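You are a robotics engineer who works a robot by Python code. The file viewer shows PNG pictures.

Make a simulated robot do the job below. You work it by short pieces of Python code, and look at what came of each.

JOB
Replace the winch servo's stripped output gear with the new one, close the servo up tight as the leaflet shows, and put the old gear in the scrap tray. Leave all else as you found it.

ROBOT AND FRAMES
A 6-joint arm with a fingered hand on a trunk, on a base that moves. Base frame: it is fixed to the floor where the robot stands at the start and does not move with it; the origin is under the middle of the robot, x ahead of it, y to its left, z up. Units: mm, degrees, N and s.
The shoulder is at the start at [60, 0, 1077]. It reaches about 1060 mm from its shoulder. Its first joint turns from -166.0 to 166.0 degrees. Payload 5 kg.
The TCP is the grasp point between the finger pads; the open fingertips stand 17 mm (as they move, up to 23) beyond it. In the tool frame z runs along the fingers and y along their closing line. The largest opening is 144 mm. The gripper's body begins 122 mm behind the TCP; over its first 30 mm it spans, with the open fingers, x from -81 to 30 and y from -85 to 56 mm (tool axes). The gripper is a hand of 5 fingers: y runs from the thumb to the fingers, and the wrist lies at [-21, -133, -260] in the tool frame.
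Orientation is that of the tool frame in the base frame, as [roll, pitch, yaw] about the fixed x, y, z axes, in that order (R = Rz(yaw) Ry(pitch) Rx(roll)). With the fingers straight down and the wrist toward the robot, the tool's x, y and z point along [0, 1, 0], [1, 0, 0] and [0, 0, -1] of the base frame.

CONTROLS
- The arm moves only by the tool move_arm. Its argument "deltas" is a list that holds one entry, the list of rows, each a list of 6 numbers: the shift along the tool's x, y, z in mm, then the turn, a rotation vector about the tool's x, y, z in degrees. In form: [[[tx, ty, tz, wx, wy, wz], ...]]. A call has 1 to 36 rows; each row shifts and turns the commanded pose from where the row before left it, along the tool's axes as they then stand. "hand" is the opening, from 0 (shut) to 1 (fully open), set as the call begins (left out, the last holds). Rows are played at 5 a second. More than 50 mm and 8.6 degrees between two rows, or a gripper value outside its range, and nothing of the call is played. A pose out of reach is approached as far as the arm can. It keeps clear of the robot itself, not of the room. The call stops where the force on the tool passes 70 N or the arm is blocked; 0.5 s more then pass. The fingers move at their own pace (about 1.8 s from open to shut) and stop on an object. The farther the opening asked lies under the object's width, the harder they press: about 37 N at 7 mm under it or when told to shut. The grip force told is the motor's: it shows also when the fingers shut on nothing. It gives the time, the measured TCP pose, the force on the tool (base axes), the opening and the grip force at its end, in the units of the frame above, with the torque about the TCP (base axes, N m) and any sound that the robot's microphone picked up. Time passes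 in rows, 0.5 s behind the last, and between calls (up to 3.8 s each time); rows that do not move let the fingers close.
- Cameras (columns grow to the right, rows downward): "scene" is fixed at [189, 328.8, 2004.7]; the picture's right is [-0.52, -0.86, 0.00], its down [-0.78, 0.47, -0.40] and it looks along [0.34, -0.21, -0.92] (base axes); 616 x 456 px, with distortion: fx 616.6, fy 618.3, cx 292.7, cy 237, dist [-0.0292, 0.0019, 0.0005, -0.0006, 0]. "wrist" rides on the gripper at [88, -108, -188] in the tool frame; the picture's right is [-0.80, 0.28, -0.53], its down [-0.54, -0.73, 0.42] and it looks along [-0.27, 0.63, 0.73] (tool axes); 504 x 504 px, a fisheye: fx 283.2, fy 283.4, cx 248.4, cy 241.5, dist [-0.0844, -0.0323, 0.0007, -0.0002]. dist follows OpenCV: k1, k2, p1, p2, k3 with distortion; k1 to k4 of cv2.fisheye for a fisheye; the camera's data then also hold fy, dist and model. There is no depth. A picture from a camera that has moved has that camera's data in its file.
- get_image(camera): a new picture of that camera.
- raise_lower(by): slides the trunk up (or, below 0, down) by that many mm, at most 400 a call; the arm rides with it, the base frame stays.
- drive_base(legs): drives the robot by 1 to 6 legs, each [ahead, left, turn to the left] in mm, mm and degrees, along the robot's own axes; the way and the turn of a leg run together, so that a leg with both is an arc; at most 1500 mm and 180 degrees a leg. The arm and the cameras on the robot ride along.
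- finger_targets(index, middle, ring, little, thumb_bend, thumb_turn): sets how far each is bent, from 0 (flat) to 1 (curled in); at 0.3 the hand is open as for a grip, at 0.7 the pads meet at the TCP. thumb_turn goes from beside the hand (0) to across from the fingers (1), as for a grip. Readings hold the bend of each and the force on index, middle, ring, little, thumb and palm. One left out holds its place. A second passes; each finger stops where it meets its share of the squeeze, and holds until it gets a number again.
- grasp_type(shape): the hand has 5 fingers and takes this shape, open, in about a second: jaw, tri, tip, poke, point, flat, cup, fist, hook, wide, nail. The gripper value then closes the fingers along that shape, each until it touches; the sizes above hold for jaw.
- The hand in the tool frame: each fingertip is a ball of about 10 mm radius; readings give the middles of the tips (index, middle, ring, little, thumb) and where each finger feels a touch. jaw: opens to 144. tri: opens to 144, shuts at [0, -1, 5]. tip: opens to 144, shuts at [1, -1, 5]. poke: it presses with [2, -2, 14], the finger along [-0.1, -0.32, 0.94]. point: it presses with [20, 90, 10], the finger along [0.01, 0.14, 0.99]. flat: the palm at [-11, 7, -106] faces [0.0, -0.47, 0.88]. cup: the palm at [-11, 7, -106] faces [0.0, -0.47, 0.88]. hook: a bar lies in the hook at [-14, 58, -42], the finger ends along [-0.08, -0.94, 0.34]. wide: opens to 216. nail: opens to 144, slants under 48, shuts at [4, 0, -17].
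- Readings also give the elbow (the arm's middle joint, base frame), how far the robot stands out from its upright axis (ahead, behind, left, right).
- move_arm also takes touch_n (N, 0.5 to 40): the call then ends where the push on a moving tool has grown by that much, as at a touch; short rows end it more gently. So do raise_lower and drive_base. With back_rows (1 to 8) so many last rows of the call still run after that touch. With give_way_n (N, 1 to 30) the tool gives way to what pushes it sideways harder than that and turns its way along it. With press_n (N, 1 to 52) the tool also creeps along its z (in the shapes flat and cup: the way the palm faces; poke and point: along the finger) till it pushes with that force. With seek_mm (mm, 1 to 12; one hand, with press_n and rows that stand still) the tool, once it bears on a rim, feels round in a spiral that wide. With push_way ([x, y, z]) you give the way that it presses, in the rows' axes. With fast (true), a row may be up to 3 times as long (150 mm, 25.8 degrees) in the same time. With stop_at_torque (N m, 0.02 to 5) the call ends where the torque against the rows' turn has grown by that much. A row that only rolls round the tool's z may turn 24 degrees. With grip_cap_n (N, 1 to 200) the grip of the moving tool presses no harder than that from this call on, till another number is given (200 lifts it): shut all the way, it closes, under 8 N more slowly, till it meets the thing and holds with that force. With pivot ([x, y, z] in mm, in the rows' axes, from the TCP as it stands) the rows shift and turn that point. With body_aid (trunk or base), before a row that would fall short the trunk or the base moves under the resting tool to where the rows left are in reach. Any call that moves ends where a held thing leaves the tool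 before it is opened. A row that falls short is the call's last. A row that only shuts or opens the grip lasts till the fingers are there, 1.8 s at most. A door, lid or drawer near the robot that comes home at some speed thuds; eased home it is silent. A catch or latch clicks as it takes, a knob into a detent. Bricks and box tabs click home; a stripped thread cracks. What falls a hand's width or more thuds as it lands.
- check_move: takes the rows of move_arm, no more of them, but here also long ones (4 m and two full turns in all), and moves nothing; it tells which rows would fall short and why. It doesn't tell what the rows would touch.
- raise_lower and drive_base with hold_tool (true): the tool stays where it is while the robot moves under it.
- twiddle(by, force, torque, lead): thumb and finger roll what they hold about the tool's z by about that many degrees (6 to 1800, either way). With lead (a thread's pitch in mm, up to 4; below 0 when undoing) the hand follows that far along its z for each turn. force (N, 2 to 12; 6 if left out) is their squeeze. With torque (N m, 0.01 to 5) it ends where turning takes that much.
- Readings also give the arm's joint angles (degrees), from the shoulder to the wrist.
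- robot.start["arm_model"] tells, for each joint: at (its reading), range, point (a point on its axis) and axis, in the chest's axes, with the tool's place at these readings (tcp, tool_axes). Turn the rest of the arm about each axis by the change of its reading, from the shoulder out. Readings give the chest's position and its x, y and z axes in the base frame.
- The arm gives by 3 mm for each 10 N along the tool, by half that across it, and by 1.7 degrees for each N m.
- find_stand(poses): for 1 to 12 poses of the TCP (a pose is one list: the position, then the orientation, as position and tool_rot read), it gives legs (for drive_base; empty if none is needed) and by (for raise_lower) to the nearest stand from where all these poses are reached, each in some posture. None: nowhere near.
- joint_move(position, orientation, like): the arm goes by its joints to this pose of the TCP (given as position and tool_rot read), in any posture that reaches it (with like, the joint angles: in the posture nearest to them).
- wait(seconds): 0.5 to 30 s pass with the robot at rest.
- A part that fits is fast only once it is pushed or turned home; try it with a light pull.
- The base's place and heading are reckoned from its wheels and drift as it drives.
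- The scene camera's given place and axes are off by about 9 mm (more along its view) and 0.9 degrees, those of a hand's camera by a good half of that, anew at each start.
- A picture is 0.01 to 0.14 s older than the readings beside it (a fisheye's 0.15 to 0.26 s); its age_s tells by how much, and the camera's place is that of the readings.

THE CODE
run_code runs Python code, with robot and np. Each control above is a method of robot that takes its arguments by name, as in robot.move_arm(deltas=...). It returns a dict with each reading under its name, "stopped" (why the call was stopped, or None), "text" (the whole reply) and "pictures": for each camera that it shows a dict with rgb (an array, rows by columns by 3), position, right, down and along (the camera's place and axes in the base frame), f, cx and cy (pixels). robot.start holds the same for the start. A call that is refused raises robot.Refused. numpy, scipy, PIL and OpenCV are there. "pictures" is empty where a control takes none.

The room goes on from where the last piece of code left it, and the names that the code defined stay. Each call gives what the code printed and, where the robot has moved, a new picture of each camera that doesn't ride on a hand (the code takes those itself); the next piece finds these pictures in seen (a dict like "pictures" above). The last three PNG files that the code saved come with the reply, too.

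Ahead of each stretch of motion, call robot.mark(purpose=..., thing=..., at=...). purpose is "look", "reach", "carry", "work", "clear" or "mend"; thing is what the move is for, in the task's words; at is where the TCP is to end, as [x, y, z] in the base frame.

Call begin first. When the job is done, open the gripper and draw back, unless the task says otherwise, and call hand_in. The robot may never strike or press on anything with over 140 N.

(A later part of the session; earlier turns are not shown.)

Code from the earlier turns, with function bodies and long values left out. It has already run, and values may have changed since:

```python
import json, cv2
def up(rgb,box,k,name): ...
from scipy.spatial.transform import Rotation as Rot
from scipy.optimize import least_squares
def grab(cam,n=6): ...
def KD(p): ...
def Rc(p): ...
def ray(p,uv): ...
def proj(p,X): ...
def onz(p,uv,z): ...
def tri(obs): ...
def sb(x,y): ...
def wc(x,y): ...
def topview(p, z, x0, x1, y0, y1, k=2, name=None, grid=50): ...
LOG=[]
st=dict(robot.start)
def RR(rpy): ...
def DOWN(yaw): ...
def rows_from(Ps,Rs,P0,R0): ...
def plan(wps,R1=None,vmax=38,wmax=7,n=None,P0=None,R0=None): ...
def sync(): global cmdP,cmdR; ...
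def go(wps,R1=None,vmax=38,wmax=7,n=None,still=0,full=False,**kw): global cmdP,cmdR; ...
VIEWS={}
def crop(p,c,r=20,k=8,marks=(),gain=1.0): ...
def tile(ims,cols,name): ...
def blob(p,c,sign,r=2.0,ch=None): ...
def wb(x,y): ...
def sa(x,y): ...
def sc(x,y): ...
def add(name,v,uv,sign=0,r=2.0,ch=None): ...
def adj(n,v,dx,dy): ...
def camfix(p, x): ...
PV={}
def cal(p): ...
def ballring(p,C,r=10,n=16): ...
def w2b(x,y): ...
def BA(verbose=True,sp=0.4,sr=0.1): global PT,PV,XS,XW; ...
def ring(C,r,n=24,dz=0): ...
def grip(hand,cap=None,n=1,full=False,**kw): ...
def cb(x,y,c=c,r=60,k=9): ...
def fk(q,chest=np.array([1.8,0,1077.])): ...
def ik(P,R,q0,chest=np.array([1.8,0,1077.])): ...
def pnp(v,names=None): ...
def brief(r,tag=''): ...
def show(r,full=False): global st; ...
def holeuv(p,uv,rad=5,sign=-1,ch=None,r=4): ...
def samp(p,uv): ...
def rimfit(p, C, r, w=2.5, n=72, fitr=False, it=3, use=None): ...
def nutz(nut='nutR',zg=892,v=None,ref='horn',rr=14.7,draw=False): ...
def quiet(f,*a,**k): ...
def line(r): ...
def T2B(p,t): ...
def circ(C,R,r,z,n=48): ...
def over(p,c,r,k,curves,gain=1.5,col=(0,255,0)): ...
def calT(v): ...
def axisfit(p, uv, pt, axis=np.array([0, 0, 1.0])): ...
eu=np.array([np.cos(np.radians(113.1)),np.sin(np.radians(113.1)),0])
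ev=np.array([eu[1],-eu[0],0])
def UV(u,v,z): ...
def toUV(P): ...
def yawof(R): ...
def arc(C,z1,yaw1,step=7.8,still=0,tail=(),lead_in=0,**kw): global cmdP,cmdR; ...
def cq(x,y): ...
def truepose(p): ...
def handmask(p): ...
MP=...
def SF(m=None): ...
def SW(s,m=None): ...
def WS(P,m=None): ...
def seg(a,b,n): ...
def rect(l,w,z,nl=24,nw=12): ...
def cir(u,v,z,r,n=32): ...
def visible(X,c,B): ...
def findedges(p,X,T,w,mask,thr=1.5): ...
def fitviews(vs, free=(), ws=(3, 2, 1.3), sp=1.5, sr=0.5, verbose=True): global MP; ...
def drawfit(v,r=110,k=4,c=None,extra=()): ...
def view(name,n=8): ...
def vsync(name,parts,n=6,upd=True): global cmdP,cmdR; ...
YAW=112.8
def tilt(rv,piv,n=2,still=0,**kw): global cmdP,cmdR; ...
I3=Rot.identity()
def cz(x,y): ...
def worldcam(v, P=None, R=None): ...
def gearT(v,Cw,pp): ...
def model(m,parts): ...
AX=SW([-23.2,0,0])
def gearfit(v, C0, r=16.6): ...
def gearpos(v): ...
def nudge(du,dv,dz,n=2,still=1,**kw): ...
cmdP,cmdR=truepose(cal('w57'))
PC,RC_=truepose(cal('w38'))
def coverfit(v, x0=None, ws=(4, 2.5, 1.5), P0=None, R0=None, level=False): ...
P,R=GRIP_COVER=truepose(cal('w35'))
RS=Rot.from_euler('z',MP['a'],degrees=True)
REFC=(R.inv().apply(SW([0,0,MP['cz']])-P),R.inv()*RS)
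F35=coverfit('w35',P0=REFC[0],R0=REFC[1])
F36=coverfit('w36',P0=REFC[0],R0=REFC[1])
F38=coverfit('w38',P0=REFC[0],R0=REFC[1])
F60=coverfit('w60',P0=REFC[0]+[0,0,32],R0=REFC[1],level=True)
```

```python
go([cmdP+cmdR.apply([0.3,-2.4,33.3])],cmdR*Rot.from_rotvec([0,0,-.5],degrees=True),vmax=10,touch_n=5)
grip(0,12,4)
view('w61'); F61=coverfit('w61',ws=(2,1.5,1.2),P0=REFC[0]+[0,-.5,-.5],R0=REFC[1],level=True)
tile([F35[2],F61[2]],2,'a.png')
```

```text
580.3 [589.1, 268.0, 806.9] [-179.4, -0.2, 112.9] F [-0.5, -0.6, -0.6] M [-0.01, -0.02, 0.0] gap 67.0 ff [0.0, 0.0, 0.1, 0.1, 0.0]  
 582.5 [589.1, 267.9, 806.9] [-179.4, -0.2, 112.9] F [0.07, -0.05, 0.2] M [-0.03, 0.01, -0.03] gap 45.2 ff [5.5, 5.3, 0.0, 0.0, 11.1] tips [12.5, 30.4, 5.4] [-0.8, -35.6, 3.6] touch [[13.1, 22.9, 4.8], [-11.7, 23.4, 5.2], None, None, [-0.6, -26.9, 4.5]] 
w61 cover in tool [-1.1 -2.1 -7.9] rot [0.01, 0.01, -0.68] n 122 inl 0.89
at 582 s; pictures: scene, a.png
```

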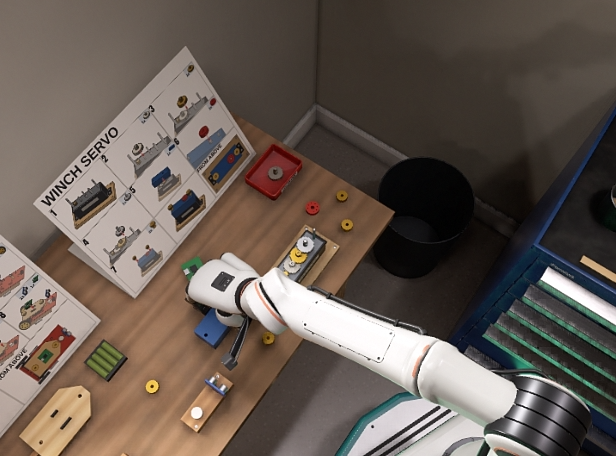

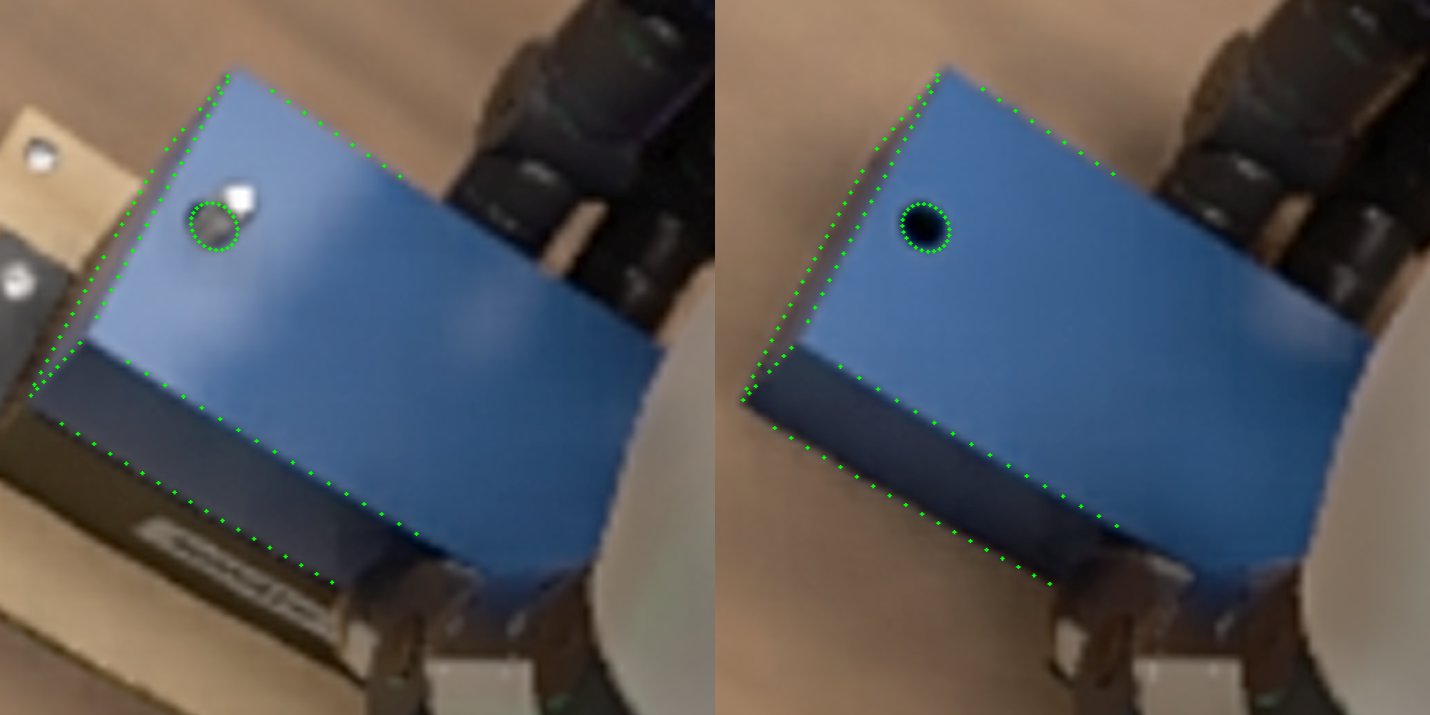

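```python
robot.mark(purpose='carry',thing='blue cover',at=[600,84,862])
def covtarget(z,F): 
    R=RS*F[1].inv(); return SW([0,0,z])-R.apply(F[0]),R
Pt,Rt_=covtarget(920,F61); print(Pt,Rt_.as_euler('xyz',degrees=True))
cmdP=np.array([590.2,268.3,806.0])*.5+np.array(st['position'])*.5; cmdR=RR(st['tool_rot'])
go([cmdP+[0,0,50],UV(5,643,912),Pt+[0,0,14]+40*eu+12*ev,Pt+[0,0,8],Pt],Rt_,vmax=25)
def covcheck(v,F,parts=('coverbox',)):
    p=vsync(v,parts,upd=False); P,R=truepose(p); F2=coverfit(v,ws=(1.8,1.4,1.2),P0=F[0],R0=F[1])
    Rw=R*F2[1]; C=P+R.apply(F2[0]); print('cover centre',WS(C),'left hole',WS(C+Rw.apply([54.5,0,0])),'right hole',WS(C+Rw.apply([-54.5,0,0])),'rot',np.round((RS.inv()*Rw).as_rotvec(degrees=True),2).tolist())
    return F2,P,R
F62,P,R=covcheck('w62',F61)
tile([F62[2],cv2.resize(drawfit('w62',110,3,proj(cal('w62'),SW([10,0,850]))),(715,715))],2,'a.png')
```

```text
[601.4  85.9 912.1] [-179.8   -0.1  112.5]
 586.3 [600.6, 85.8, 913.9] [-180.0, 0.0, 113.0] F [-0.8, 0.8, 0.4] M [0.01, -0.04, 0.02] gap 44.3 ff [5.8, 5.3, 0.0, 0.0, 11.1] tips [12.3, 31.6, 5.2] [0.8, -35.6, 4.0] touch [[12.0, 22.9, 5.4], [-12.0, 23.6, 4.2], None, None, [0.5, -27.3, 4.4]] 
w62 true [600.9  85.7 913.8] [180.    0.1 113.2] true-read [ 0.3 -0.1 -0.1] [-0.1 -0.1  0.2] n 78 inl 0.88
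w62 cover in tool [-1.1 -1.9 -6.9] rot [-0.5, 0.42, 0.18] n 114 inl 0.86
cover centre [  0.   -0.3 920.7] left hole [ 54.5  -0.1 920.9] right hole [-54.5  -0.5 920.6] rot [-0.72, -0.18, -0.18]
at 586 s; pictures: scene, a.png
```

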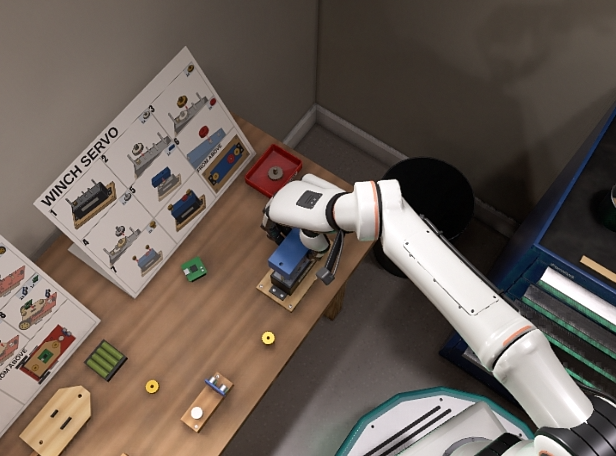

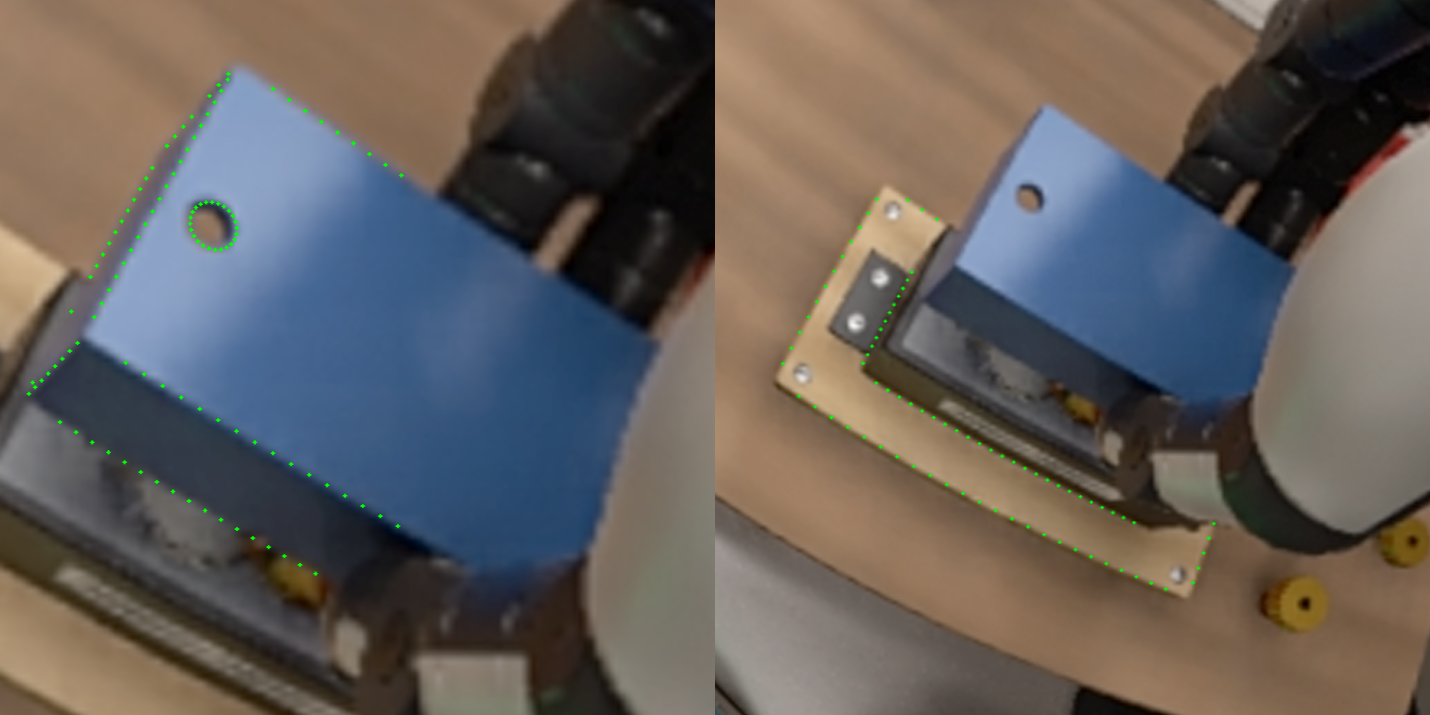

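```python
nudge(0,.3,-34.5,n=9,still=1,touch_n=3)
F63,P,R=covcheck('w63',F62)
tile([F63[2],cv2.resize(drawfit('w63',110,3,proj(cal('w63'),SW([10,0,850]))),(715,715))],2,'a.png')
```

```text
588.6 [600.7, 86.5, 878.6] [-180.0, 0.1, 113.0] F [-0.3, -0.3, -0.8] M [0.01, -0.01, -0.01] gap 43.7 ff [5.9, 5.1, 0.0, 0.1, 11.1] tips [13.1, 31.3, 6.0] [0.8, -35.6, 4.0] touch [[13.0, 23.4, 5.9], [-13.3, 22.8, 5.2], None, None, [0.7, -26.1, 3.4]] 
w63 true [601.1  85.7 878.3] [-179.9    0.   113.2] true-read [ 0.4 -0.8 -0.3] [0.  0.2 0.2] n 71 inl 0.86
w63 cover in tool [-1.  -1.5 -6.5] rot [-0.13, -0.04, -0.1] n 119 inl 0.90
cover centre [ -0.    0.2 884.8] left hole [ 54.5   0.1 884.6] right hole [-54.5   0.4 884.9] rot [-0.16, 0.19, 0.14]
at 589 s; pictures: scene, a.png
```

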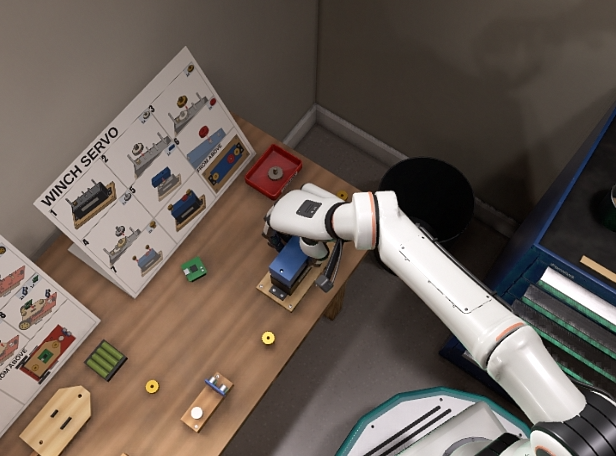

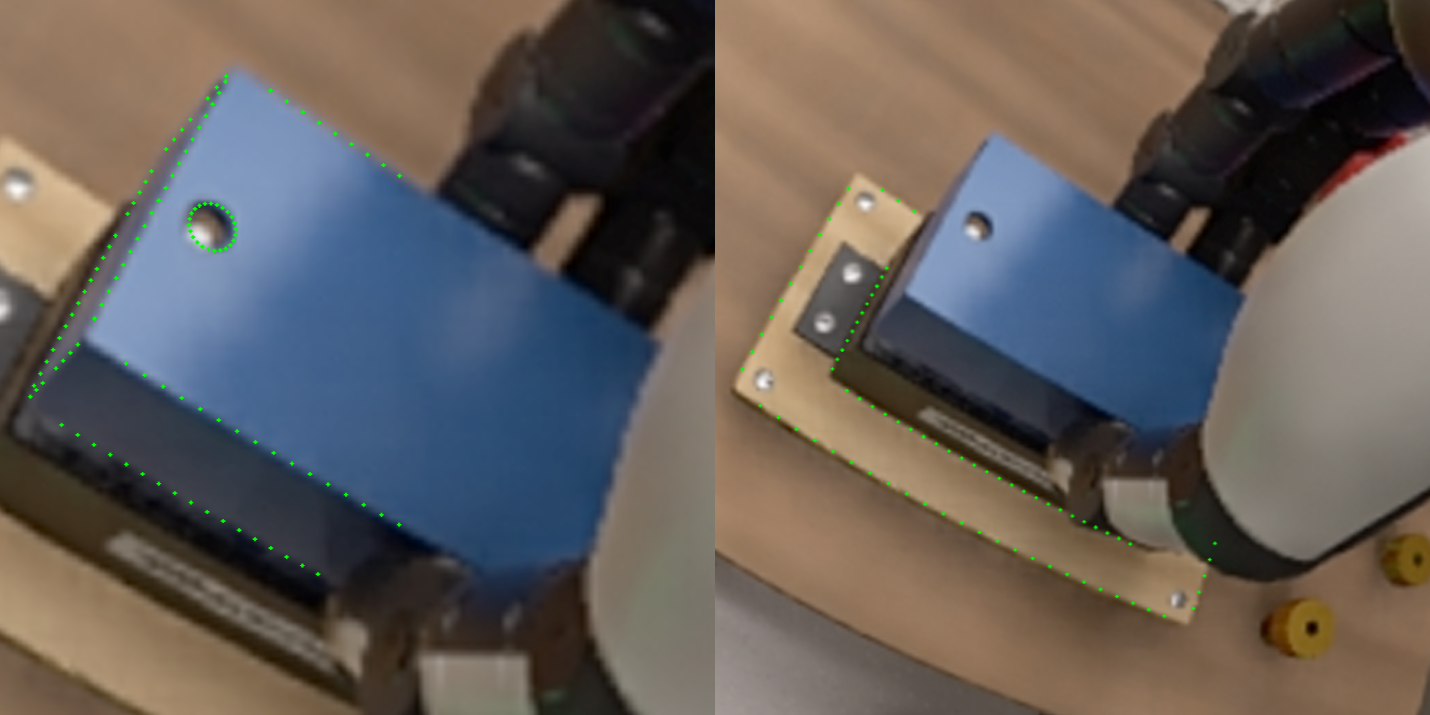

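```python
robot.mark(purpose='work',thing='blue cover',at=[601,86,862])
nudge(0,-.2,-19,n=16,still=0,touch_n=3)
F64,P,R=covcheck('w64',F63)
tile([F64[2],cv2.resize(drawfit('w64',110,3,proj(cal('w64'),SW([10,0,850]))),(715,715))],2,'a.png')
```

```text
stopped in row 15: the force on the tool changed by as much as was asked; the commanded pose now lies on the row's line, as far along as the tool got 592.1 [600.7, 88.0, 863.7] [-179.9, 0.0, 113.0] F [0.2, 0.5, 0.4] M [0.01, 0.02, 0.03] gap 43.9 ff [6.1, 5.3, 0.1, 0.0, 11.4] tips [13.1, 31.3, 6.0] [0.8, -35.6, 4.0] touch [[13.4, 22.4, 5.2], [-14.3, 22.6, 4.9], None, None, [1.8, -27.6, 3.7]] {'stopped in row 15': "the force on the tool changed by as much as was asked; the commanded pose now lies on the row's line, as far along as the tool got"}
w64 true [601.4  86.3 862.4] [-179.6    0.2  113.3] true-read [ 0.7 -1.7 -1.3] [-0.3  0.2  0.3] n 68 inl 0.90
w64 cover in tool [-1.  -1.7 -6.9] rot [0.0, 0.54, -0.02] n 120 inl 0.82
cover centre [  0.5   0.6 869.4] left hole [ 55.    0.5 869.6] right hole [-54.    0.8 869.1] rot [0.21, -0.26, 0.12]
at 592 s; pictures: scene, a.png
```

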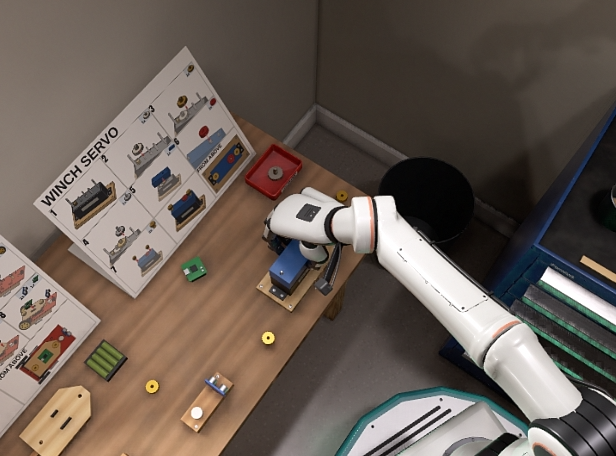

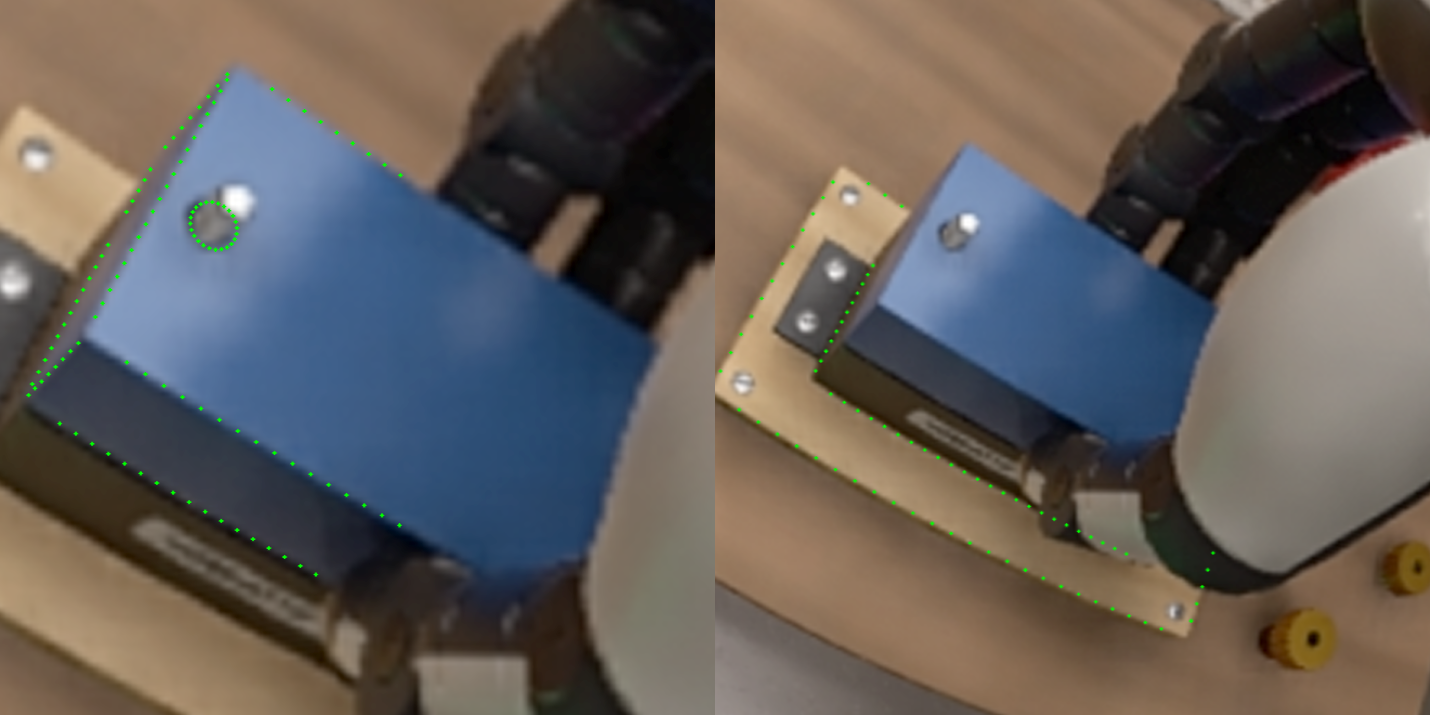

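```python
cmdP,cmdR=P,R
nudge(-.5,-.7,-2.5,n=3,still=3)
robot.mark(purpose='clear',thing='blue cover',at=[601,86,908])
grip(0.47,None,2)
go([cmdP+[0,0,48]],vmax=16)
p=vsync('w65',('cover',)); P,R=truepose(p)
F65=coverfit('w65',ws=(1.8,1.4,1.2),P0=R.inv().apply(SW([0,0,868.9])-P),R0=R.inv()*RS); print(WS(P+R.apply(F65[0])))
tile([drawfit(v,80,4.5,proj(cal(v),SW([10,0,850]))) for v in('w34','w65')],2,'a.png')
```

```text
593.3 [600.3, 87.9, 863.3] [-180.0, 0.0, 113.0] F [-0.66, 0.77, 4.09] M [-0.03, 0.04, 0.01] gap 43.9 ff [6.5, 5.5, 0.0, 0.0, 11.8] tips [13.1, 31.3, 6.0] [0.8, -35.6, 4.0] touch [[13.6, 22.6, 5.7], [-12.8, 23.3, 5.6], None, None, [0.8, -26.9, 3.7]] 
 595.6 [602.1, 84.7, 862.3] [-180.0, 0.1, 113.0] F [0.08, 0.01, 0.15] M [0.04, -0.01, 0.01] gap 67.4 ff [0.1, 0.0, 0.0, 0.0, 0.0]  
 596.9 [599.4, 86.2, 907.5] [-180.0, 0.1, 113.0] F [0.0, 0.4, 0.0] M [0.02, -0.03, -0.02] gap 66.8 ff [0.1, 0.0, 0.0, 0.0, 0.0]  
w65 true [599.9  86.3 903.7] [180.    0.4 113.1] true-read [ 0.5  0.1 -3.8] [-0.3 -0.2  0.1] n 110 inl 0.91
w65 cover in tool [-1.9 -1.1 34.2] rot [0.22, 0.15, 0.01] n 145 inl 0.91
[ -0.1  -0.1 869.5]
at 597 s; pictures: scene, a.png
```

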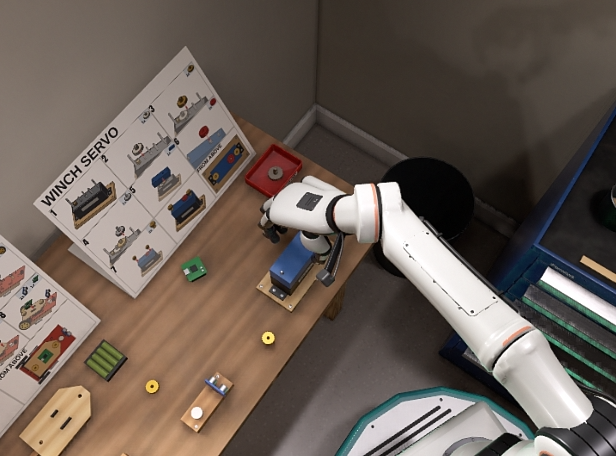

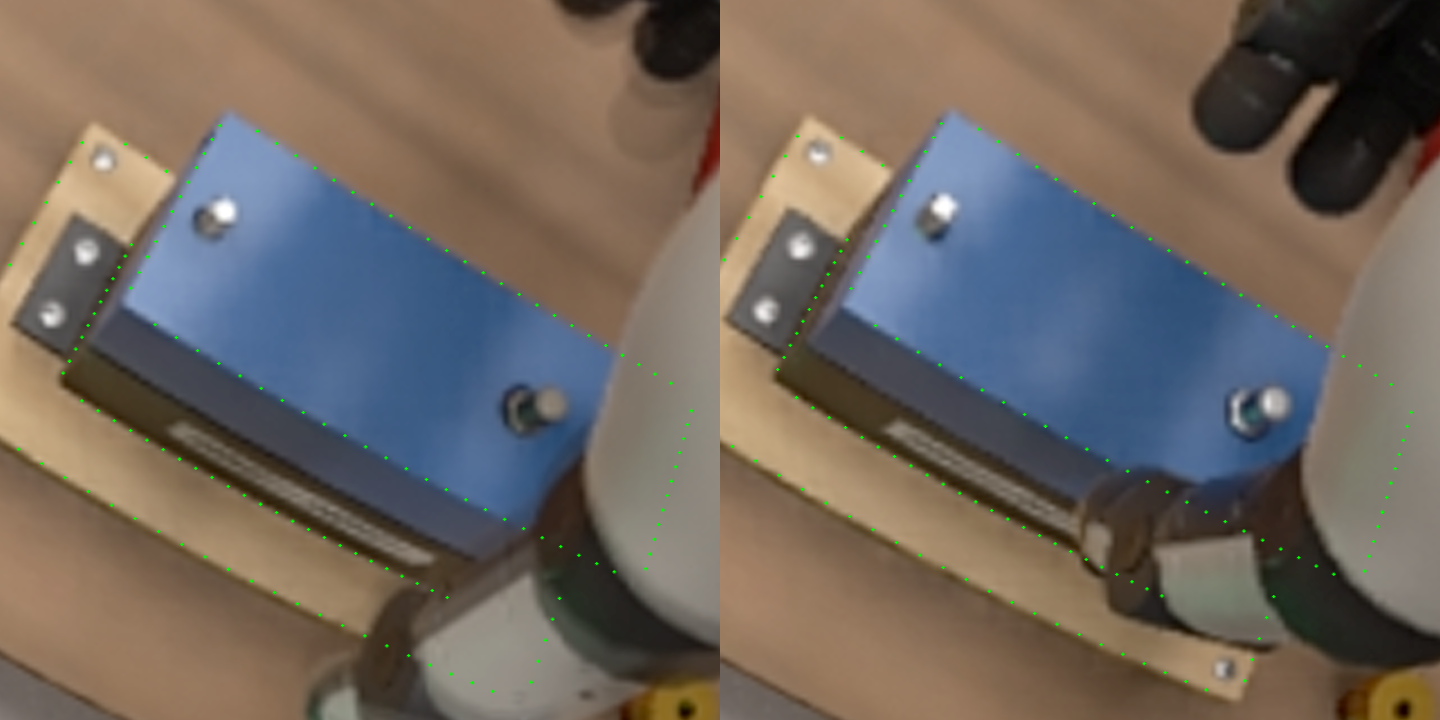

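```python
cmdP=(cmdP+np.array(st['position']))/2
fitviews({'w33':('cover',)},ws=(4,2,1.3)); p=cal('w33'); t=calT('w33')
uv=proj(t,np.array([0,0,-10.]))-70+(np.array([473,472])+.5)/7
HT,r,E,q=rimfit(p,onz(p,uv,788.5),14.8,2,fitr=True); print(HT,r,q,toUV(HT))
robot.mark(purpose='reach',thing='red horn',at=[HT[0],HT[1],779])
show(robot.grasp_type(shape='nail'))
OFFN=np.array([3.0,-0.3,0]); RH=DOWN(YAW)
T=HT-RH.apply(OFFN); T[2]=0
go([UV(-225,605,905),T+[0,0,860]+8*eu,T+[0,0,797]],RH,vmax=28,hand=0.28)
p=vsync('w66',('cover',))
H2,r,E,q=rimfit(p,HT,14.8,3,fitr=True,use=lambda a:(a<170)|(a>250)); print(H2,r,q)
tile([over(p,proj(p,HT),60,8,[circ(H2,I3,14.8,0),circ(H2,I3,14.8,-10)],1.3)],1,'a.png'); print(st['fingertips'])
```

```text
w33 true [702.4 -16.7 777.1] [177.5  -0.  113. ] true-read [ 1.1  0.3 -0.6] [ 0.3 -0.2  0.3] n 114 inl 0.94
[700.8 -14.  788.5] 14.91008470099167 0.9583333333333334 [-287.8  639.2  788.5]
 597.8 [599.6, 86.0, 907.4] [-180.0, 0.1, 113.0] F [0.0, -0.5, 0.2] M [0.03, -0.02, 0.01] gap 137.2 ff [0.0, 0.0, 0.0, 0.1, 0.0]  
 600.6 [702.1, -17.4, 800.1] [-179.8, -0.5, 112.6] F [-0.2, 0.6, 0.5] M [0.0, 0.01, 0.02] gap 39.9 ff [0.0, 0.0, 0.1, 0.0, 0.0]  
w66 true [702.2 -17.4 803.9] [-179.9   -0.5  112.8] true-read [ 0.1 -0.   3.8] [ 0.  -0.1  0.2] n 123 inl 0.91
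[701.3 -14.  788.5] 14.914144599540439 0.7857142857142857
[[1.8, 31.1, -15.4], [-12.0, -4.8, -66.7], [-35.0, -10.0, -77.3], [-52.0, -12.9, -88.0], [1.5, -32.5, -17.7]]
at 601 s; pictures: scene, a.png
```

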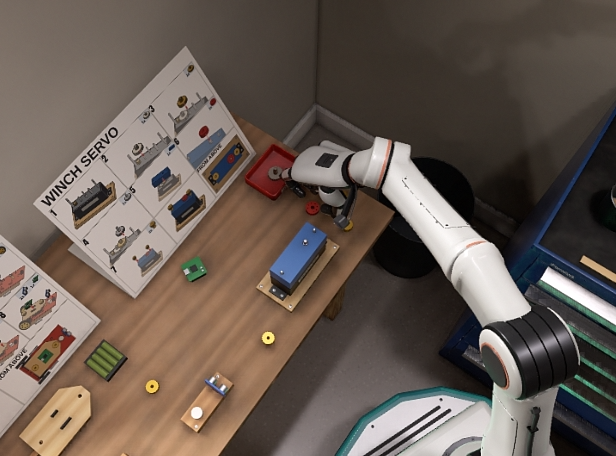

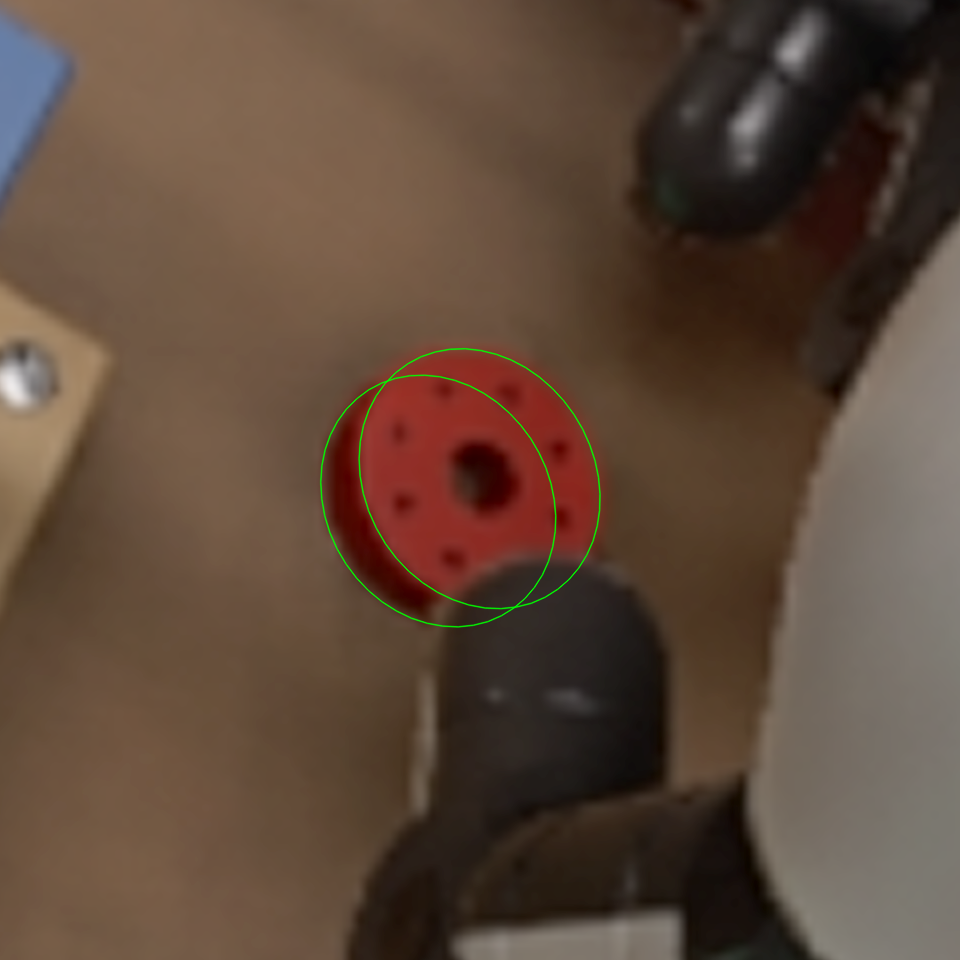

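```python
MP0=dict(MP)
for v in('w33','w34','w65','w66'):
    PV.pop(v,None); fitviews({v:('coverbox',)},ws=(3,2,1.3),sp=1.0,sr=.3)
for pair in(('w33','w34'),('w65','w66')):
    MP=dict(MP0); fitviews({v:('cover',) for v in pair},free=('cz',),ws=(2.5,2,1.3),sp=1.0,sr=.3); print(pair,MP['cz'])
MP=dict(MP0)
tile([drawfit(v,110,3.3) for v in('w33','w66')],2,'a.png')
```

```text
w33 true [701.8 -16.8 778.1] [177.9   0.3 112.8] true-read [0.5 0.2 0.4] [-0.2  0.1  0.1] n 56 inl 1.00
w34 true [600.9  83.8 908.2] [179.6   0.1 113. ] true-read [-0.6  0.9  0.2] [-0.1  0.1  0.2] n 66 inl 0.79
w65 true [600.   85.4 907.4] [-179.7    0.2  113.2] true-read [ 0.6 -0.8 -0.1] [-0.2  0.2  0.2] n 69 inl 0.80
w66 true [702.7 -18.2 799.7] [-179.9   -0.5  112.6] true-read [ 0.6 -0.8 -0.4] [ 0.1 -0.1  0. ] n 59 inl 0.63
w33 true [702.1 -16.7 778. ] [177.6  -0.  113. ] true-read [0.8 0.3 0.3] [ 0.3 -0.1  0.3] n 114 inl 0.91
w34 true [600.8  83.4 908.1] [179.5   0.  113. ] true-read [-0.7  0.5  0.1] [-0.  -0.   0.2] n 114 inl 0.89
('w33', 'w34') 869.944343448629
w65 true [599.9  86.1 904.9] [-179.9    0.3  113.2] true-read [ 0.5 -0.1 -2.6] [-0.2  0.   0.2] n 107 inl 0.87
w66 true [702.2 -17.4 803.9] [-179.8   -0.6  112.8] true-read [0.1 0.  3.8] [ 0.1 -0.   0.2] n 123 inl 0.87
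('w65', 'w66') 869.5221996545154
at 601 s; pictures: a.png
```

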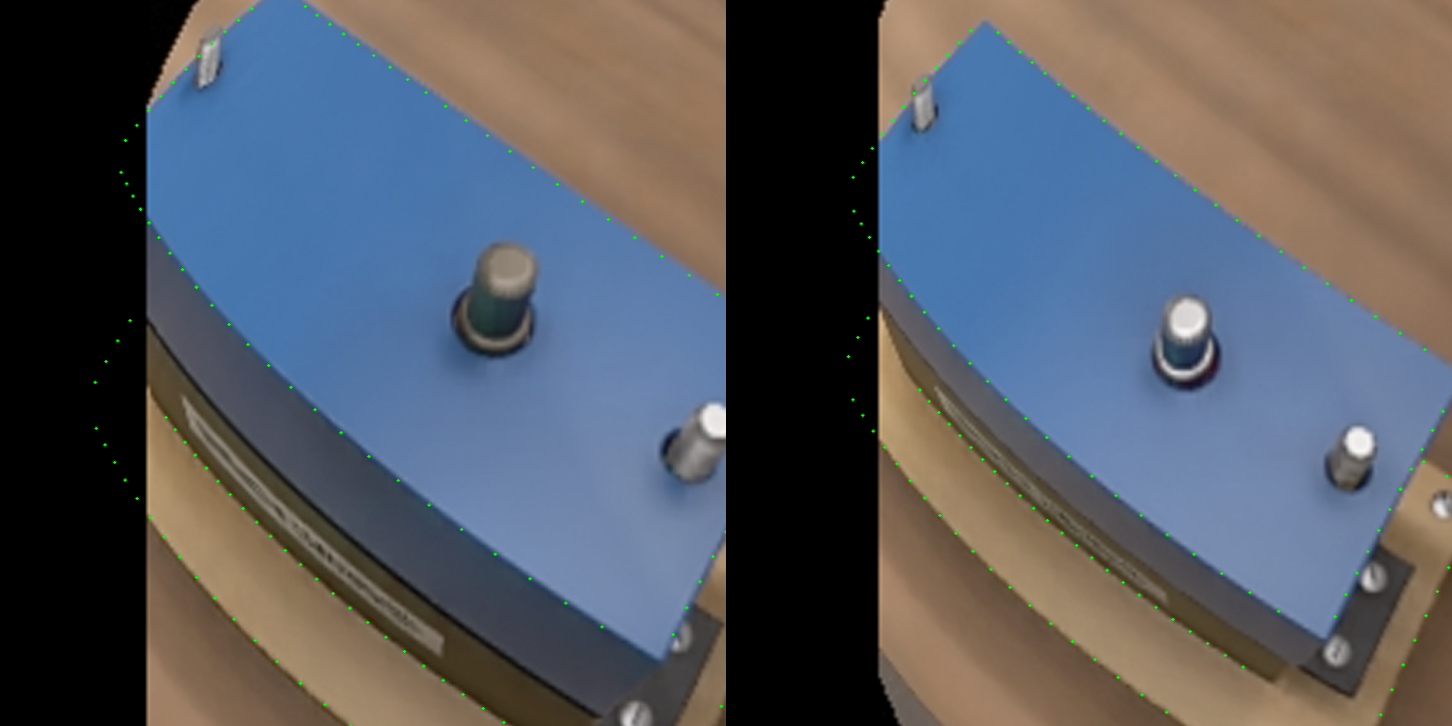

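```python
p=vsync('w67',('cover',))
H2,r,E,q=rimfit(p,HT,14.8,3,fitr=True,use=lambda a:(a<170)|(a>250)); print(H2,r,q)
MP0=dict(MP); fitviews({'w67':('cover',)},free=('cz',),ws=(2,1.3),sp=1.0,sr=.3); print(MP['cz']); MP=MP0
tile([drawfit('w67',110,4.5)],1,'a.png')
```

```text
w67 true [702.2 -17.4 803.9] [-179.9   -0.5  112.8] true-read [ 0.1 -0.   3.8] [ 0.  -0.1  0.2] n 123 inl 0.90
[701.3 -14.  788.5] 14.910704481780735 0.8214285714285714
w67 true [702.6 -17.6 801.8] [179.9  -0.3 112.8] true-read [ 0.5 -0.2  1.7] [-0.1 -0.3  0.2] n 124 inl 0.77
866.4097229651749
at 601 s; pictures: a.png
```

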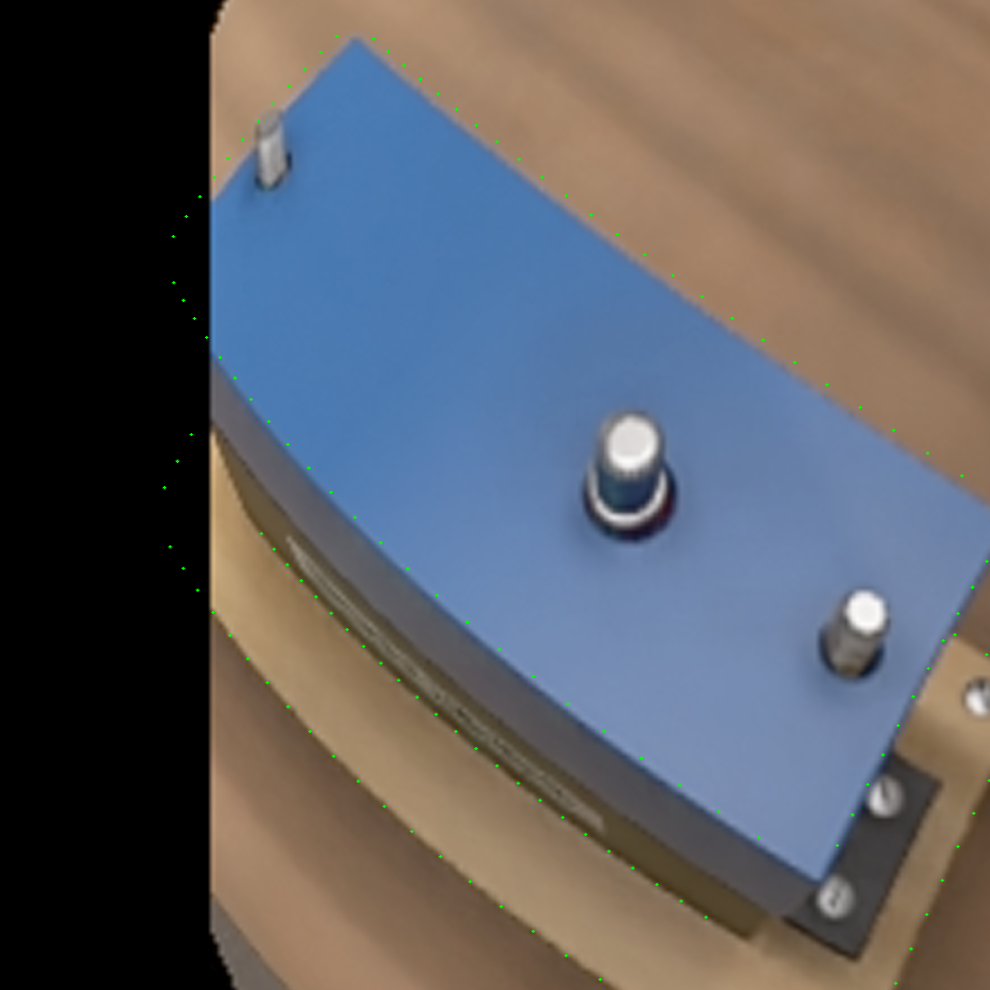

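```python
def vsync(name,parts,n=6,upd=True,w=0.5):
    global cmdP,cmdR,st
    if w: r=robot.wait(seconds=w); st=r; LOG.append(r)
    view(name,n); fitviews({name:parts},ws=(4,2,1.3))
    if upd: cmdP,cmdR=truepose(cal(name))
    return cal(name)
p=vsync('w68',('cover',)); print(st['position'],st['time_s'])
H2,r,E,q=rimfit(p,HT,14.8,3,fitr=True,use=lambda a:(a<170)|(a>250)); print(H2,r,q)
```

```text
w68 true [702.6 -18.1 799.4] [-180.    -0.3  112.7] true-read [ 0.6 -0.9 -1. ] [-0.1 -0.1  0.1] n 121 inl 0.91
[702.0, -17.2, 800.4] 601.1
[701.2 -14.  788.5] 14.932177493348842 0.8214285714285714
at 601 s; pictures: scene
```

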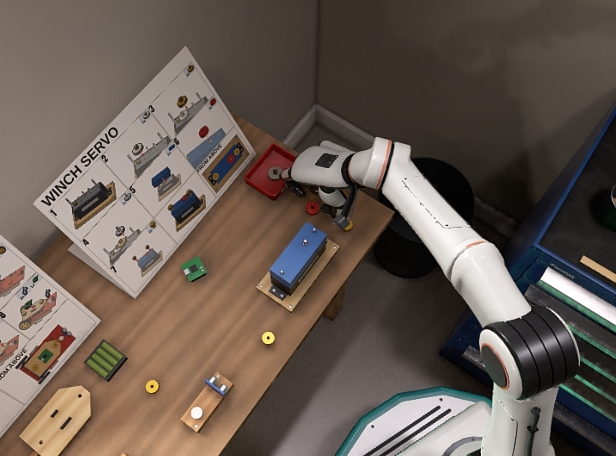

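```python
HT=H2.copy(); OFFN=np.array([2.6,0.0,0]); T=HT-RH.apply(OFFN); T[2]=778.0
go([T],RH,vmax=8,hand=0.26,touch_n=3,still=1)
grip(0,5,5)
p=vsync('w69',('cover',),upd=False); P69,R69=truepose(p)
tile([over(p,proj(p,HT),40,12,[circ(HT,I3,14.8,0),circ(HT,I3,14.8,-10)],1.3)],1,'a.png'); print(R69.inv().apply(HT-P69))
```

```text
602.5 [700.2, -16.5, 777.1] [179.9, -0.2, 112.5] F [-0.6, 0.1, 1.8] M [-0.01, 0.0, 0.01] gap 38.1 ff [0.0, 0.0, 0.1, 0.1, 0.0]  
 604.7 [702.4, -15.8, 777.7] [179.9, -0.2, 112.5] F [-0.05, -0.06, 0.84] M [-0.01, 0.02, 0.03] gap 21.1 ff [4.3, 0.0, 0.0, 0.1, 4.7] tips [4.7, 19.9, -16.5] [2.8, -24.8, -18.0] touch [[2.0, 12.9, -8.9], None, None, None, [0.7, -15.8, -8.1]] 
w69 true [701.8 -16.1 777.6] [179.9  -0.  112.8] true-read [-0.6 -0.2 -0.1] [-0.1 -0.2  0.3] n 113 inl 0.96
[  2.1   0.3 -10.9]
at 605 s; pictures: scene, a.png
```

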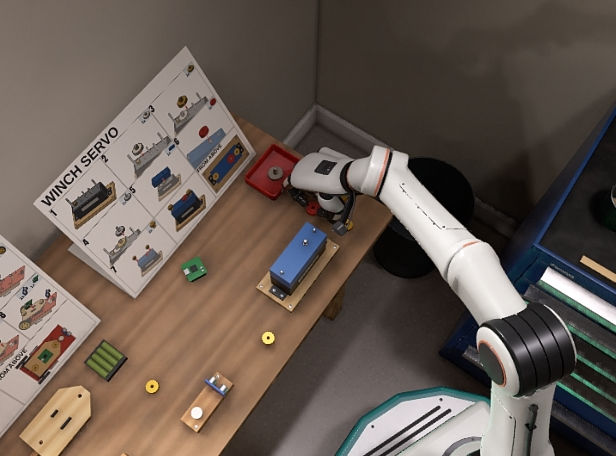

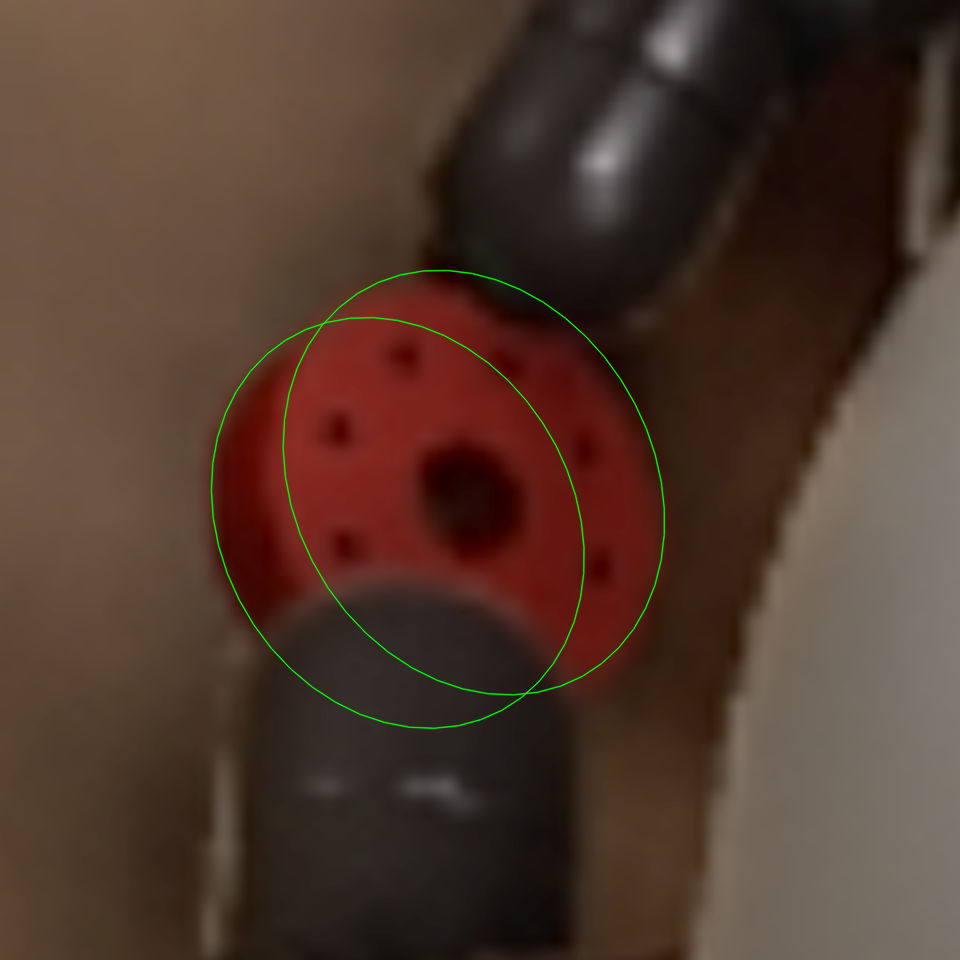

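```python
robot.mark(purpose='carry',thing='red horn',at=list(AX+[0,0,870]))
cmdP,cmdR=P69,R69
HH=np.array([1.8,-1.4,-10.9]); T=AX-RH.apply(HH); T[2]=0
go([cmdP+[0,0,45],UV(-272,632,885),T+[0,0,903]-22*eu+12*ev,T+[0,0,890]],RH,vmax=20)
p=vsync('w70',('cover',))
def hornfit(v,C0,R0=None,ws=(3,2,1.3)):
    t=calT(v); t['f32']=t['rgb'].astype(np.float32); R0=Rot.identity() if R0 is None else R0
    m=np.zeros((504,504),np.uint8); I=lambda x:tuple(int(round(a)) for a in x); a=proj(t,t['tips'][0]); b=proj(t,t['tips'][4])
    cv2.line(m,I(a),I(a+[14,-25]),1,26); cv2.line(m,I(b),I(b+[-3,25]),1,32); mask=m>0
    X1,T1=cir(0,0,0,14.85,72); X2,T2=cir(0,0,9.7,14.85,72); X3,T3=cir(0,0,0,4.4,24); x=np.zeros(5)
    for w in ws:
        R=Rot.from_rotvec([x[0],x[1],0],degrees=True)*R0; C=C0+x[2:]; cam=R.inv().apply(t['position']-C); vis=((cam[:2]-X2[:,:2])*X2[:,:2]).sum(1)>14.85*45
        X=np.vstack([X1,X2[vis],X3]); T=np.vstack([T1,T2[vis],T3]); e,n,ok=findedges(t,C+R.apply(X),R.apply(T),w,mask,.8)
        def f(x):
            R=Rot.from_rotvec([x[0],x[1],0],degrees=True)*R0; d=((proj(t,C0+x[2:]+R.apply(X[ok]))-e[ok])*n[ok]).sum(1)/.3
            return np.r_[np.sign(d)*np.sqrt(2*np.log1p(d*d/2)),x[:2]/6,x[2]/1.5,x[3]/.5,x[4]/.5]
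        s=least_squares(f,x); x=s.x
    R=Rot.from_rotvec([x[0],x[1],0],degrees=True)*R0; C=C0+x[2:]
    print(v,'horn top in tool',C,'tilt',R.as_rotvec(degrees=True),'n',ok.sum(),'inl %.2f'%np.mean(np.abs(s.fun[:-5])<1.2))
    return C,R,crop(t,proj(t,C),36,10,proj(t,C+R.apply(X[ok])),1.4)
H69=hornfit('w69',HH); H70=hornfit('w70',HH)
print('bottom centre',WS(cmdP+cmdR.apply(H70[0]+H70[1].apply([0,0,9.7]))))
tile([H69[2],H70[2]],2,'a.png')
```

```text
608.9 [611.2, 61.8, 889.8] [-179.6, -0.2, 112.5] F [0.2, -0.2, 0.8] M [0.0, 0.01, -0.04] gap 20.4 ff [3.8, 0.0, 0.0, 0.0, 3.7] tips [4.2, 18.7, -15.7] [2.8, -24.8, -18.0] touch [[0.1, 12.1, -8.2], None, None, None, [-1.6, -15.5, -7.0]] 
w70 true [610.4  62.6 889.7] [-179.6    0.2  112.7] true-read [-0.9  1.  -0.2] [-0.4 -0.2  0.2] n 118 inl 0.94
w69 horn top in tool [  2.   -0.9 -10.1] tilt [ 1.3 -1.   0. ] n 86 inl 0.94
w70 horn top in tool [  3.3  -1.8 -10. ] tilt [  0.2 -10.9   0. ] n 81 inl 0.96
bottom centre [-22.4  -0.4 890.1]
at 609 s; pictures: scene, a.png
```

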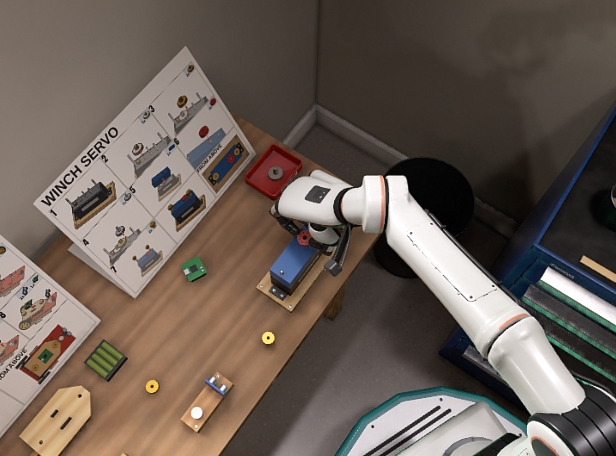

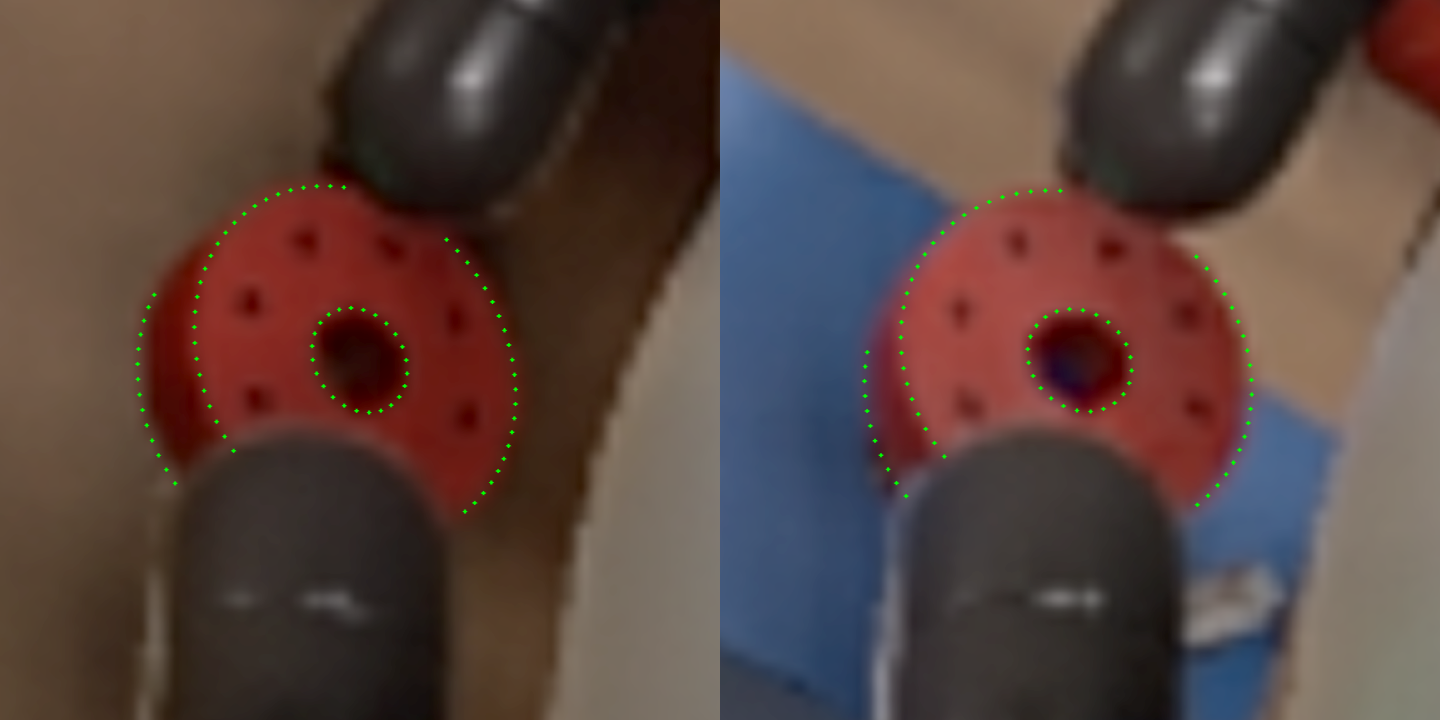

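```python
robot.mark(purpose='work',thing='red horn',at=list(AX+[0,0,870]))
A=SF()[1]; p0=cmdP.copy()
Ps=[p0+np.array(d)@A for d in [(-.3,.2,-2),(-.6,.4,-4.5),(-.7,.4,-7)]]+[p0+np.array([-.7-1.2*min(1,max(0,(k-3)/7)),.4,-7-k*1.0])@A for k in range(1,15)]
r=show(robot.move_arm(deltas=[rows_from(Ps,[cmdR]*len(Ps),cmdP,cmdR)],touch_n=2.0))
p=vsync('w71',('cover',)); H71=hornfit('w71',H70[0],Rot.from_rotvec([0,-5,0],degrees=True))
print('top centre',WS(cmdP+cmdR.apply(H71[0])))
tile([H71[2],over(p,proj(p,AX+[0,0,880.6]),36,10,[circ(AX,I3,14.85,880.6),circ(AX,I3,3.5,880.6)],1.4)],2,'a.png')
```

```text
stopped in row 17: the force on the tool changed by as much as was asked; the commanded pose now lies on the row's line, as far along as the tool got 613.3 [613.1, 60.3, 872.2] [-179.6, -0.3, 112.5] F [-1.3, 0.4, -0.2] M [0.02, -0.02, 0.01] gap 20.3 ff [3.9, 0.0, 0.0, 0.0, 4.4] tips [4.2, 18.7, -15.7] [3.6, -24.6, -18.1] touch [[0.8, 11.9, -7.6], None, None, None, [0.4, -17.1, -7.3]] {'stopped in row 17': "the force on the tool changed by as much as was asked; the commanded pose now lies on the row's line, as far along as the tool got"}
w71 true [612.2  60.6 871.3] [-179.5    0.2  112.7] true-read [-0.9  0.3 -0.9] [-0.4 -0.1  0.2] n 109 inl 0.95
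w71 horn top in tool [ 3.5 -1.7 -9.5] tilt [ 1.4 -1.1 -0.1] n 72 inl 0.82
top centre [-22.9   0.6 880.8]
at 614 s; pictures: scene, a.png
```

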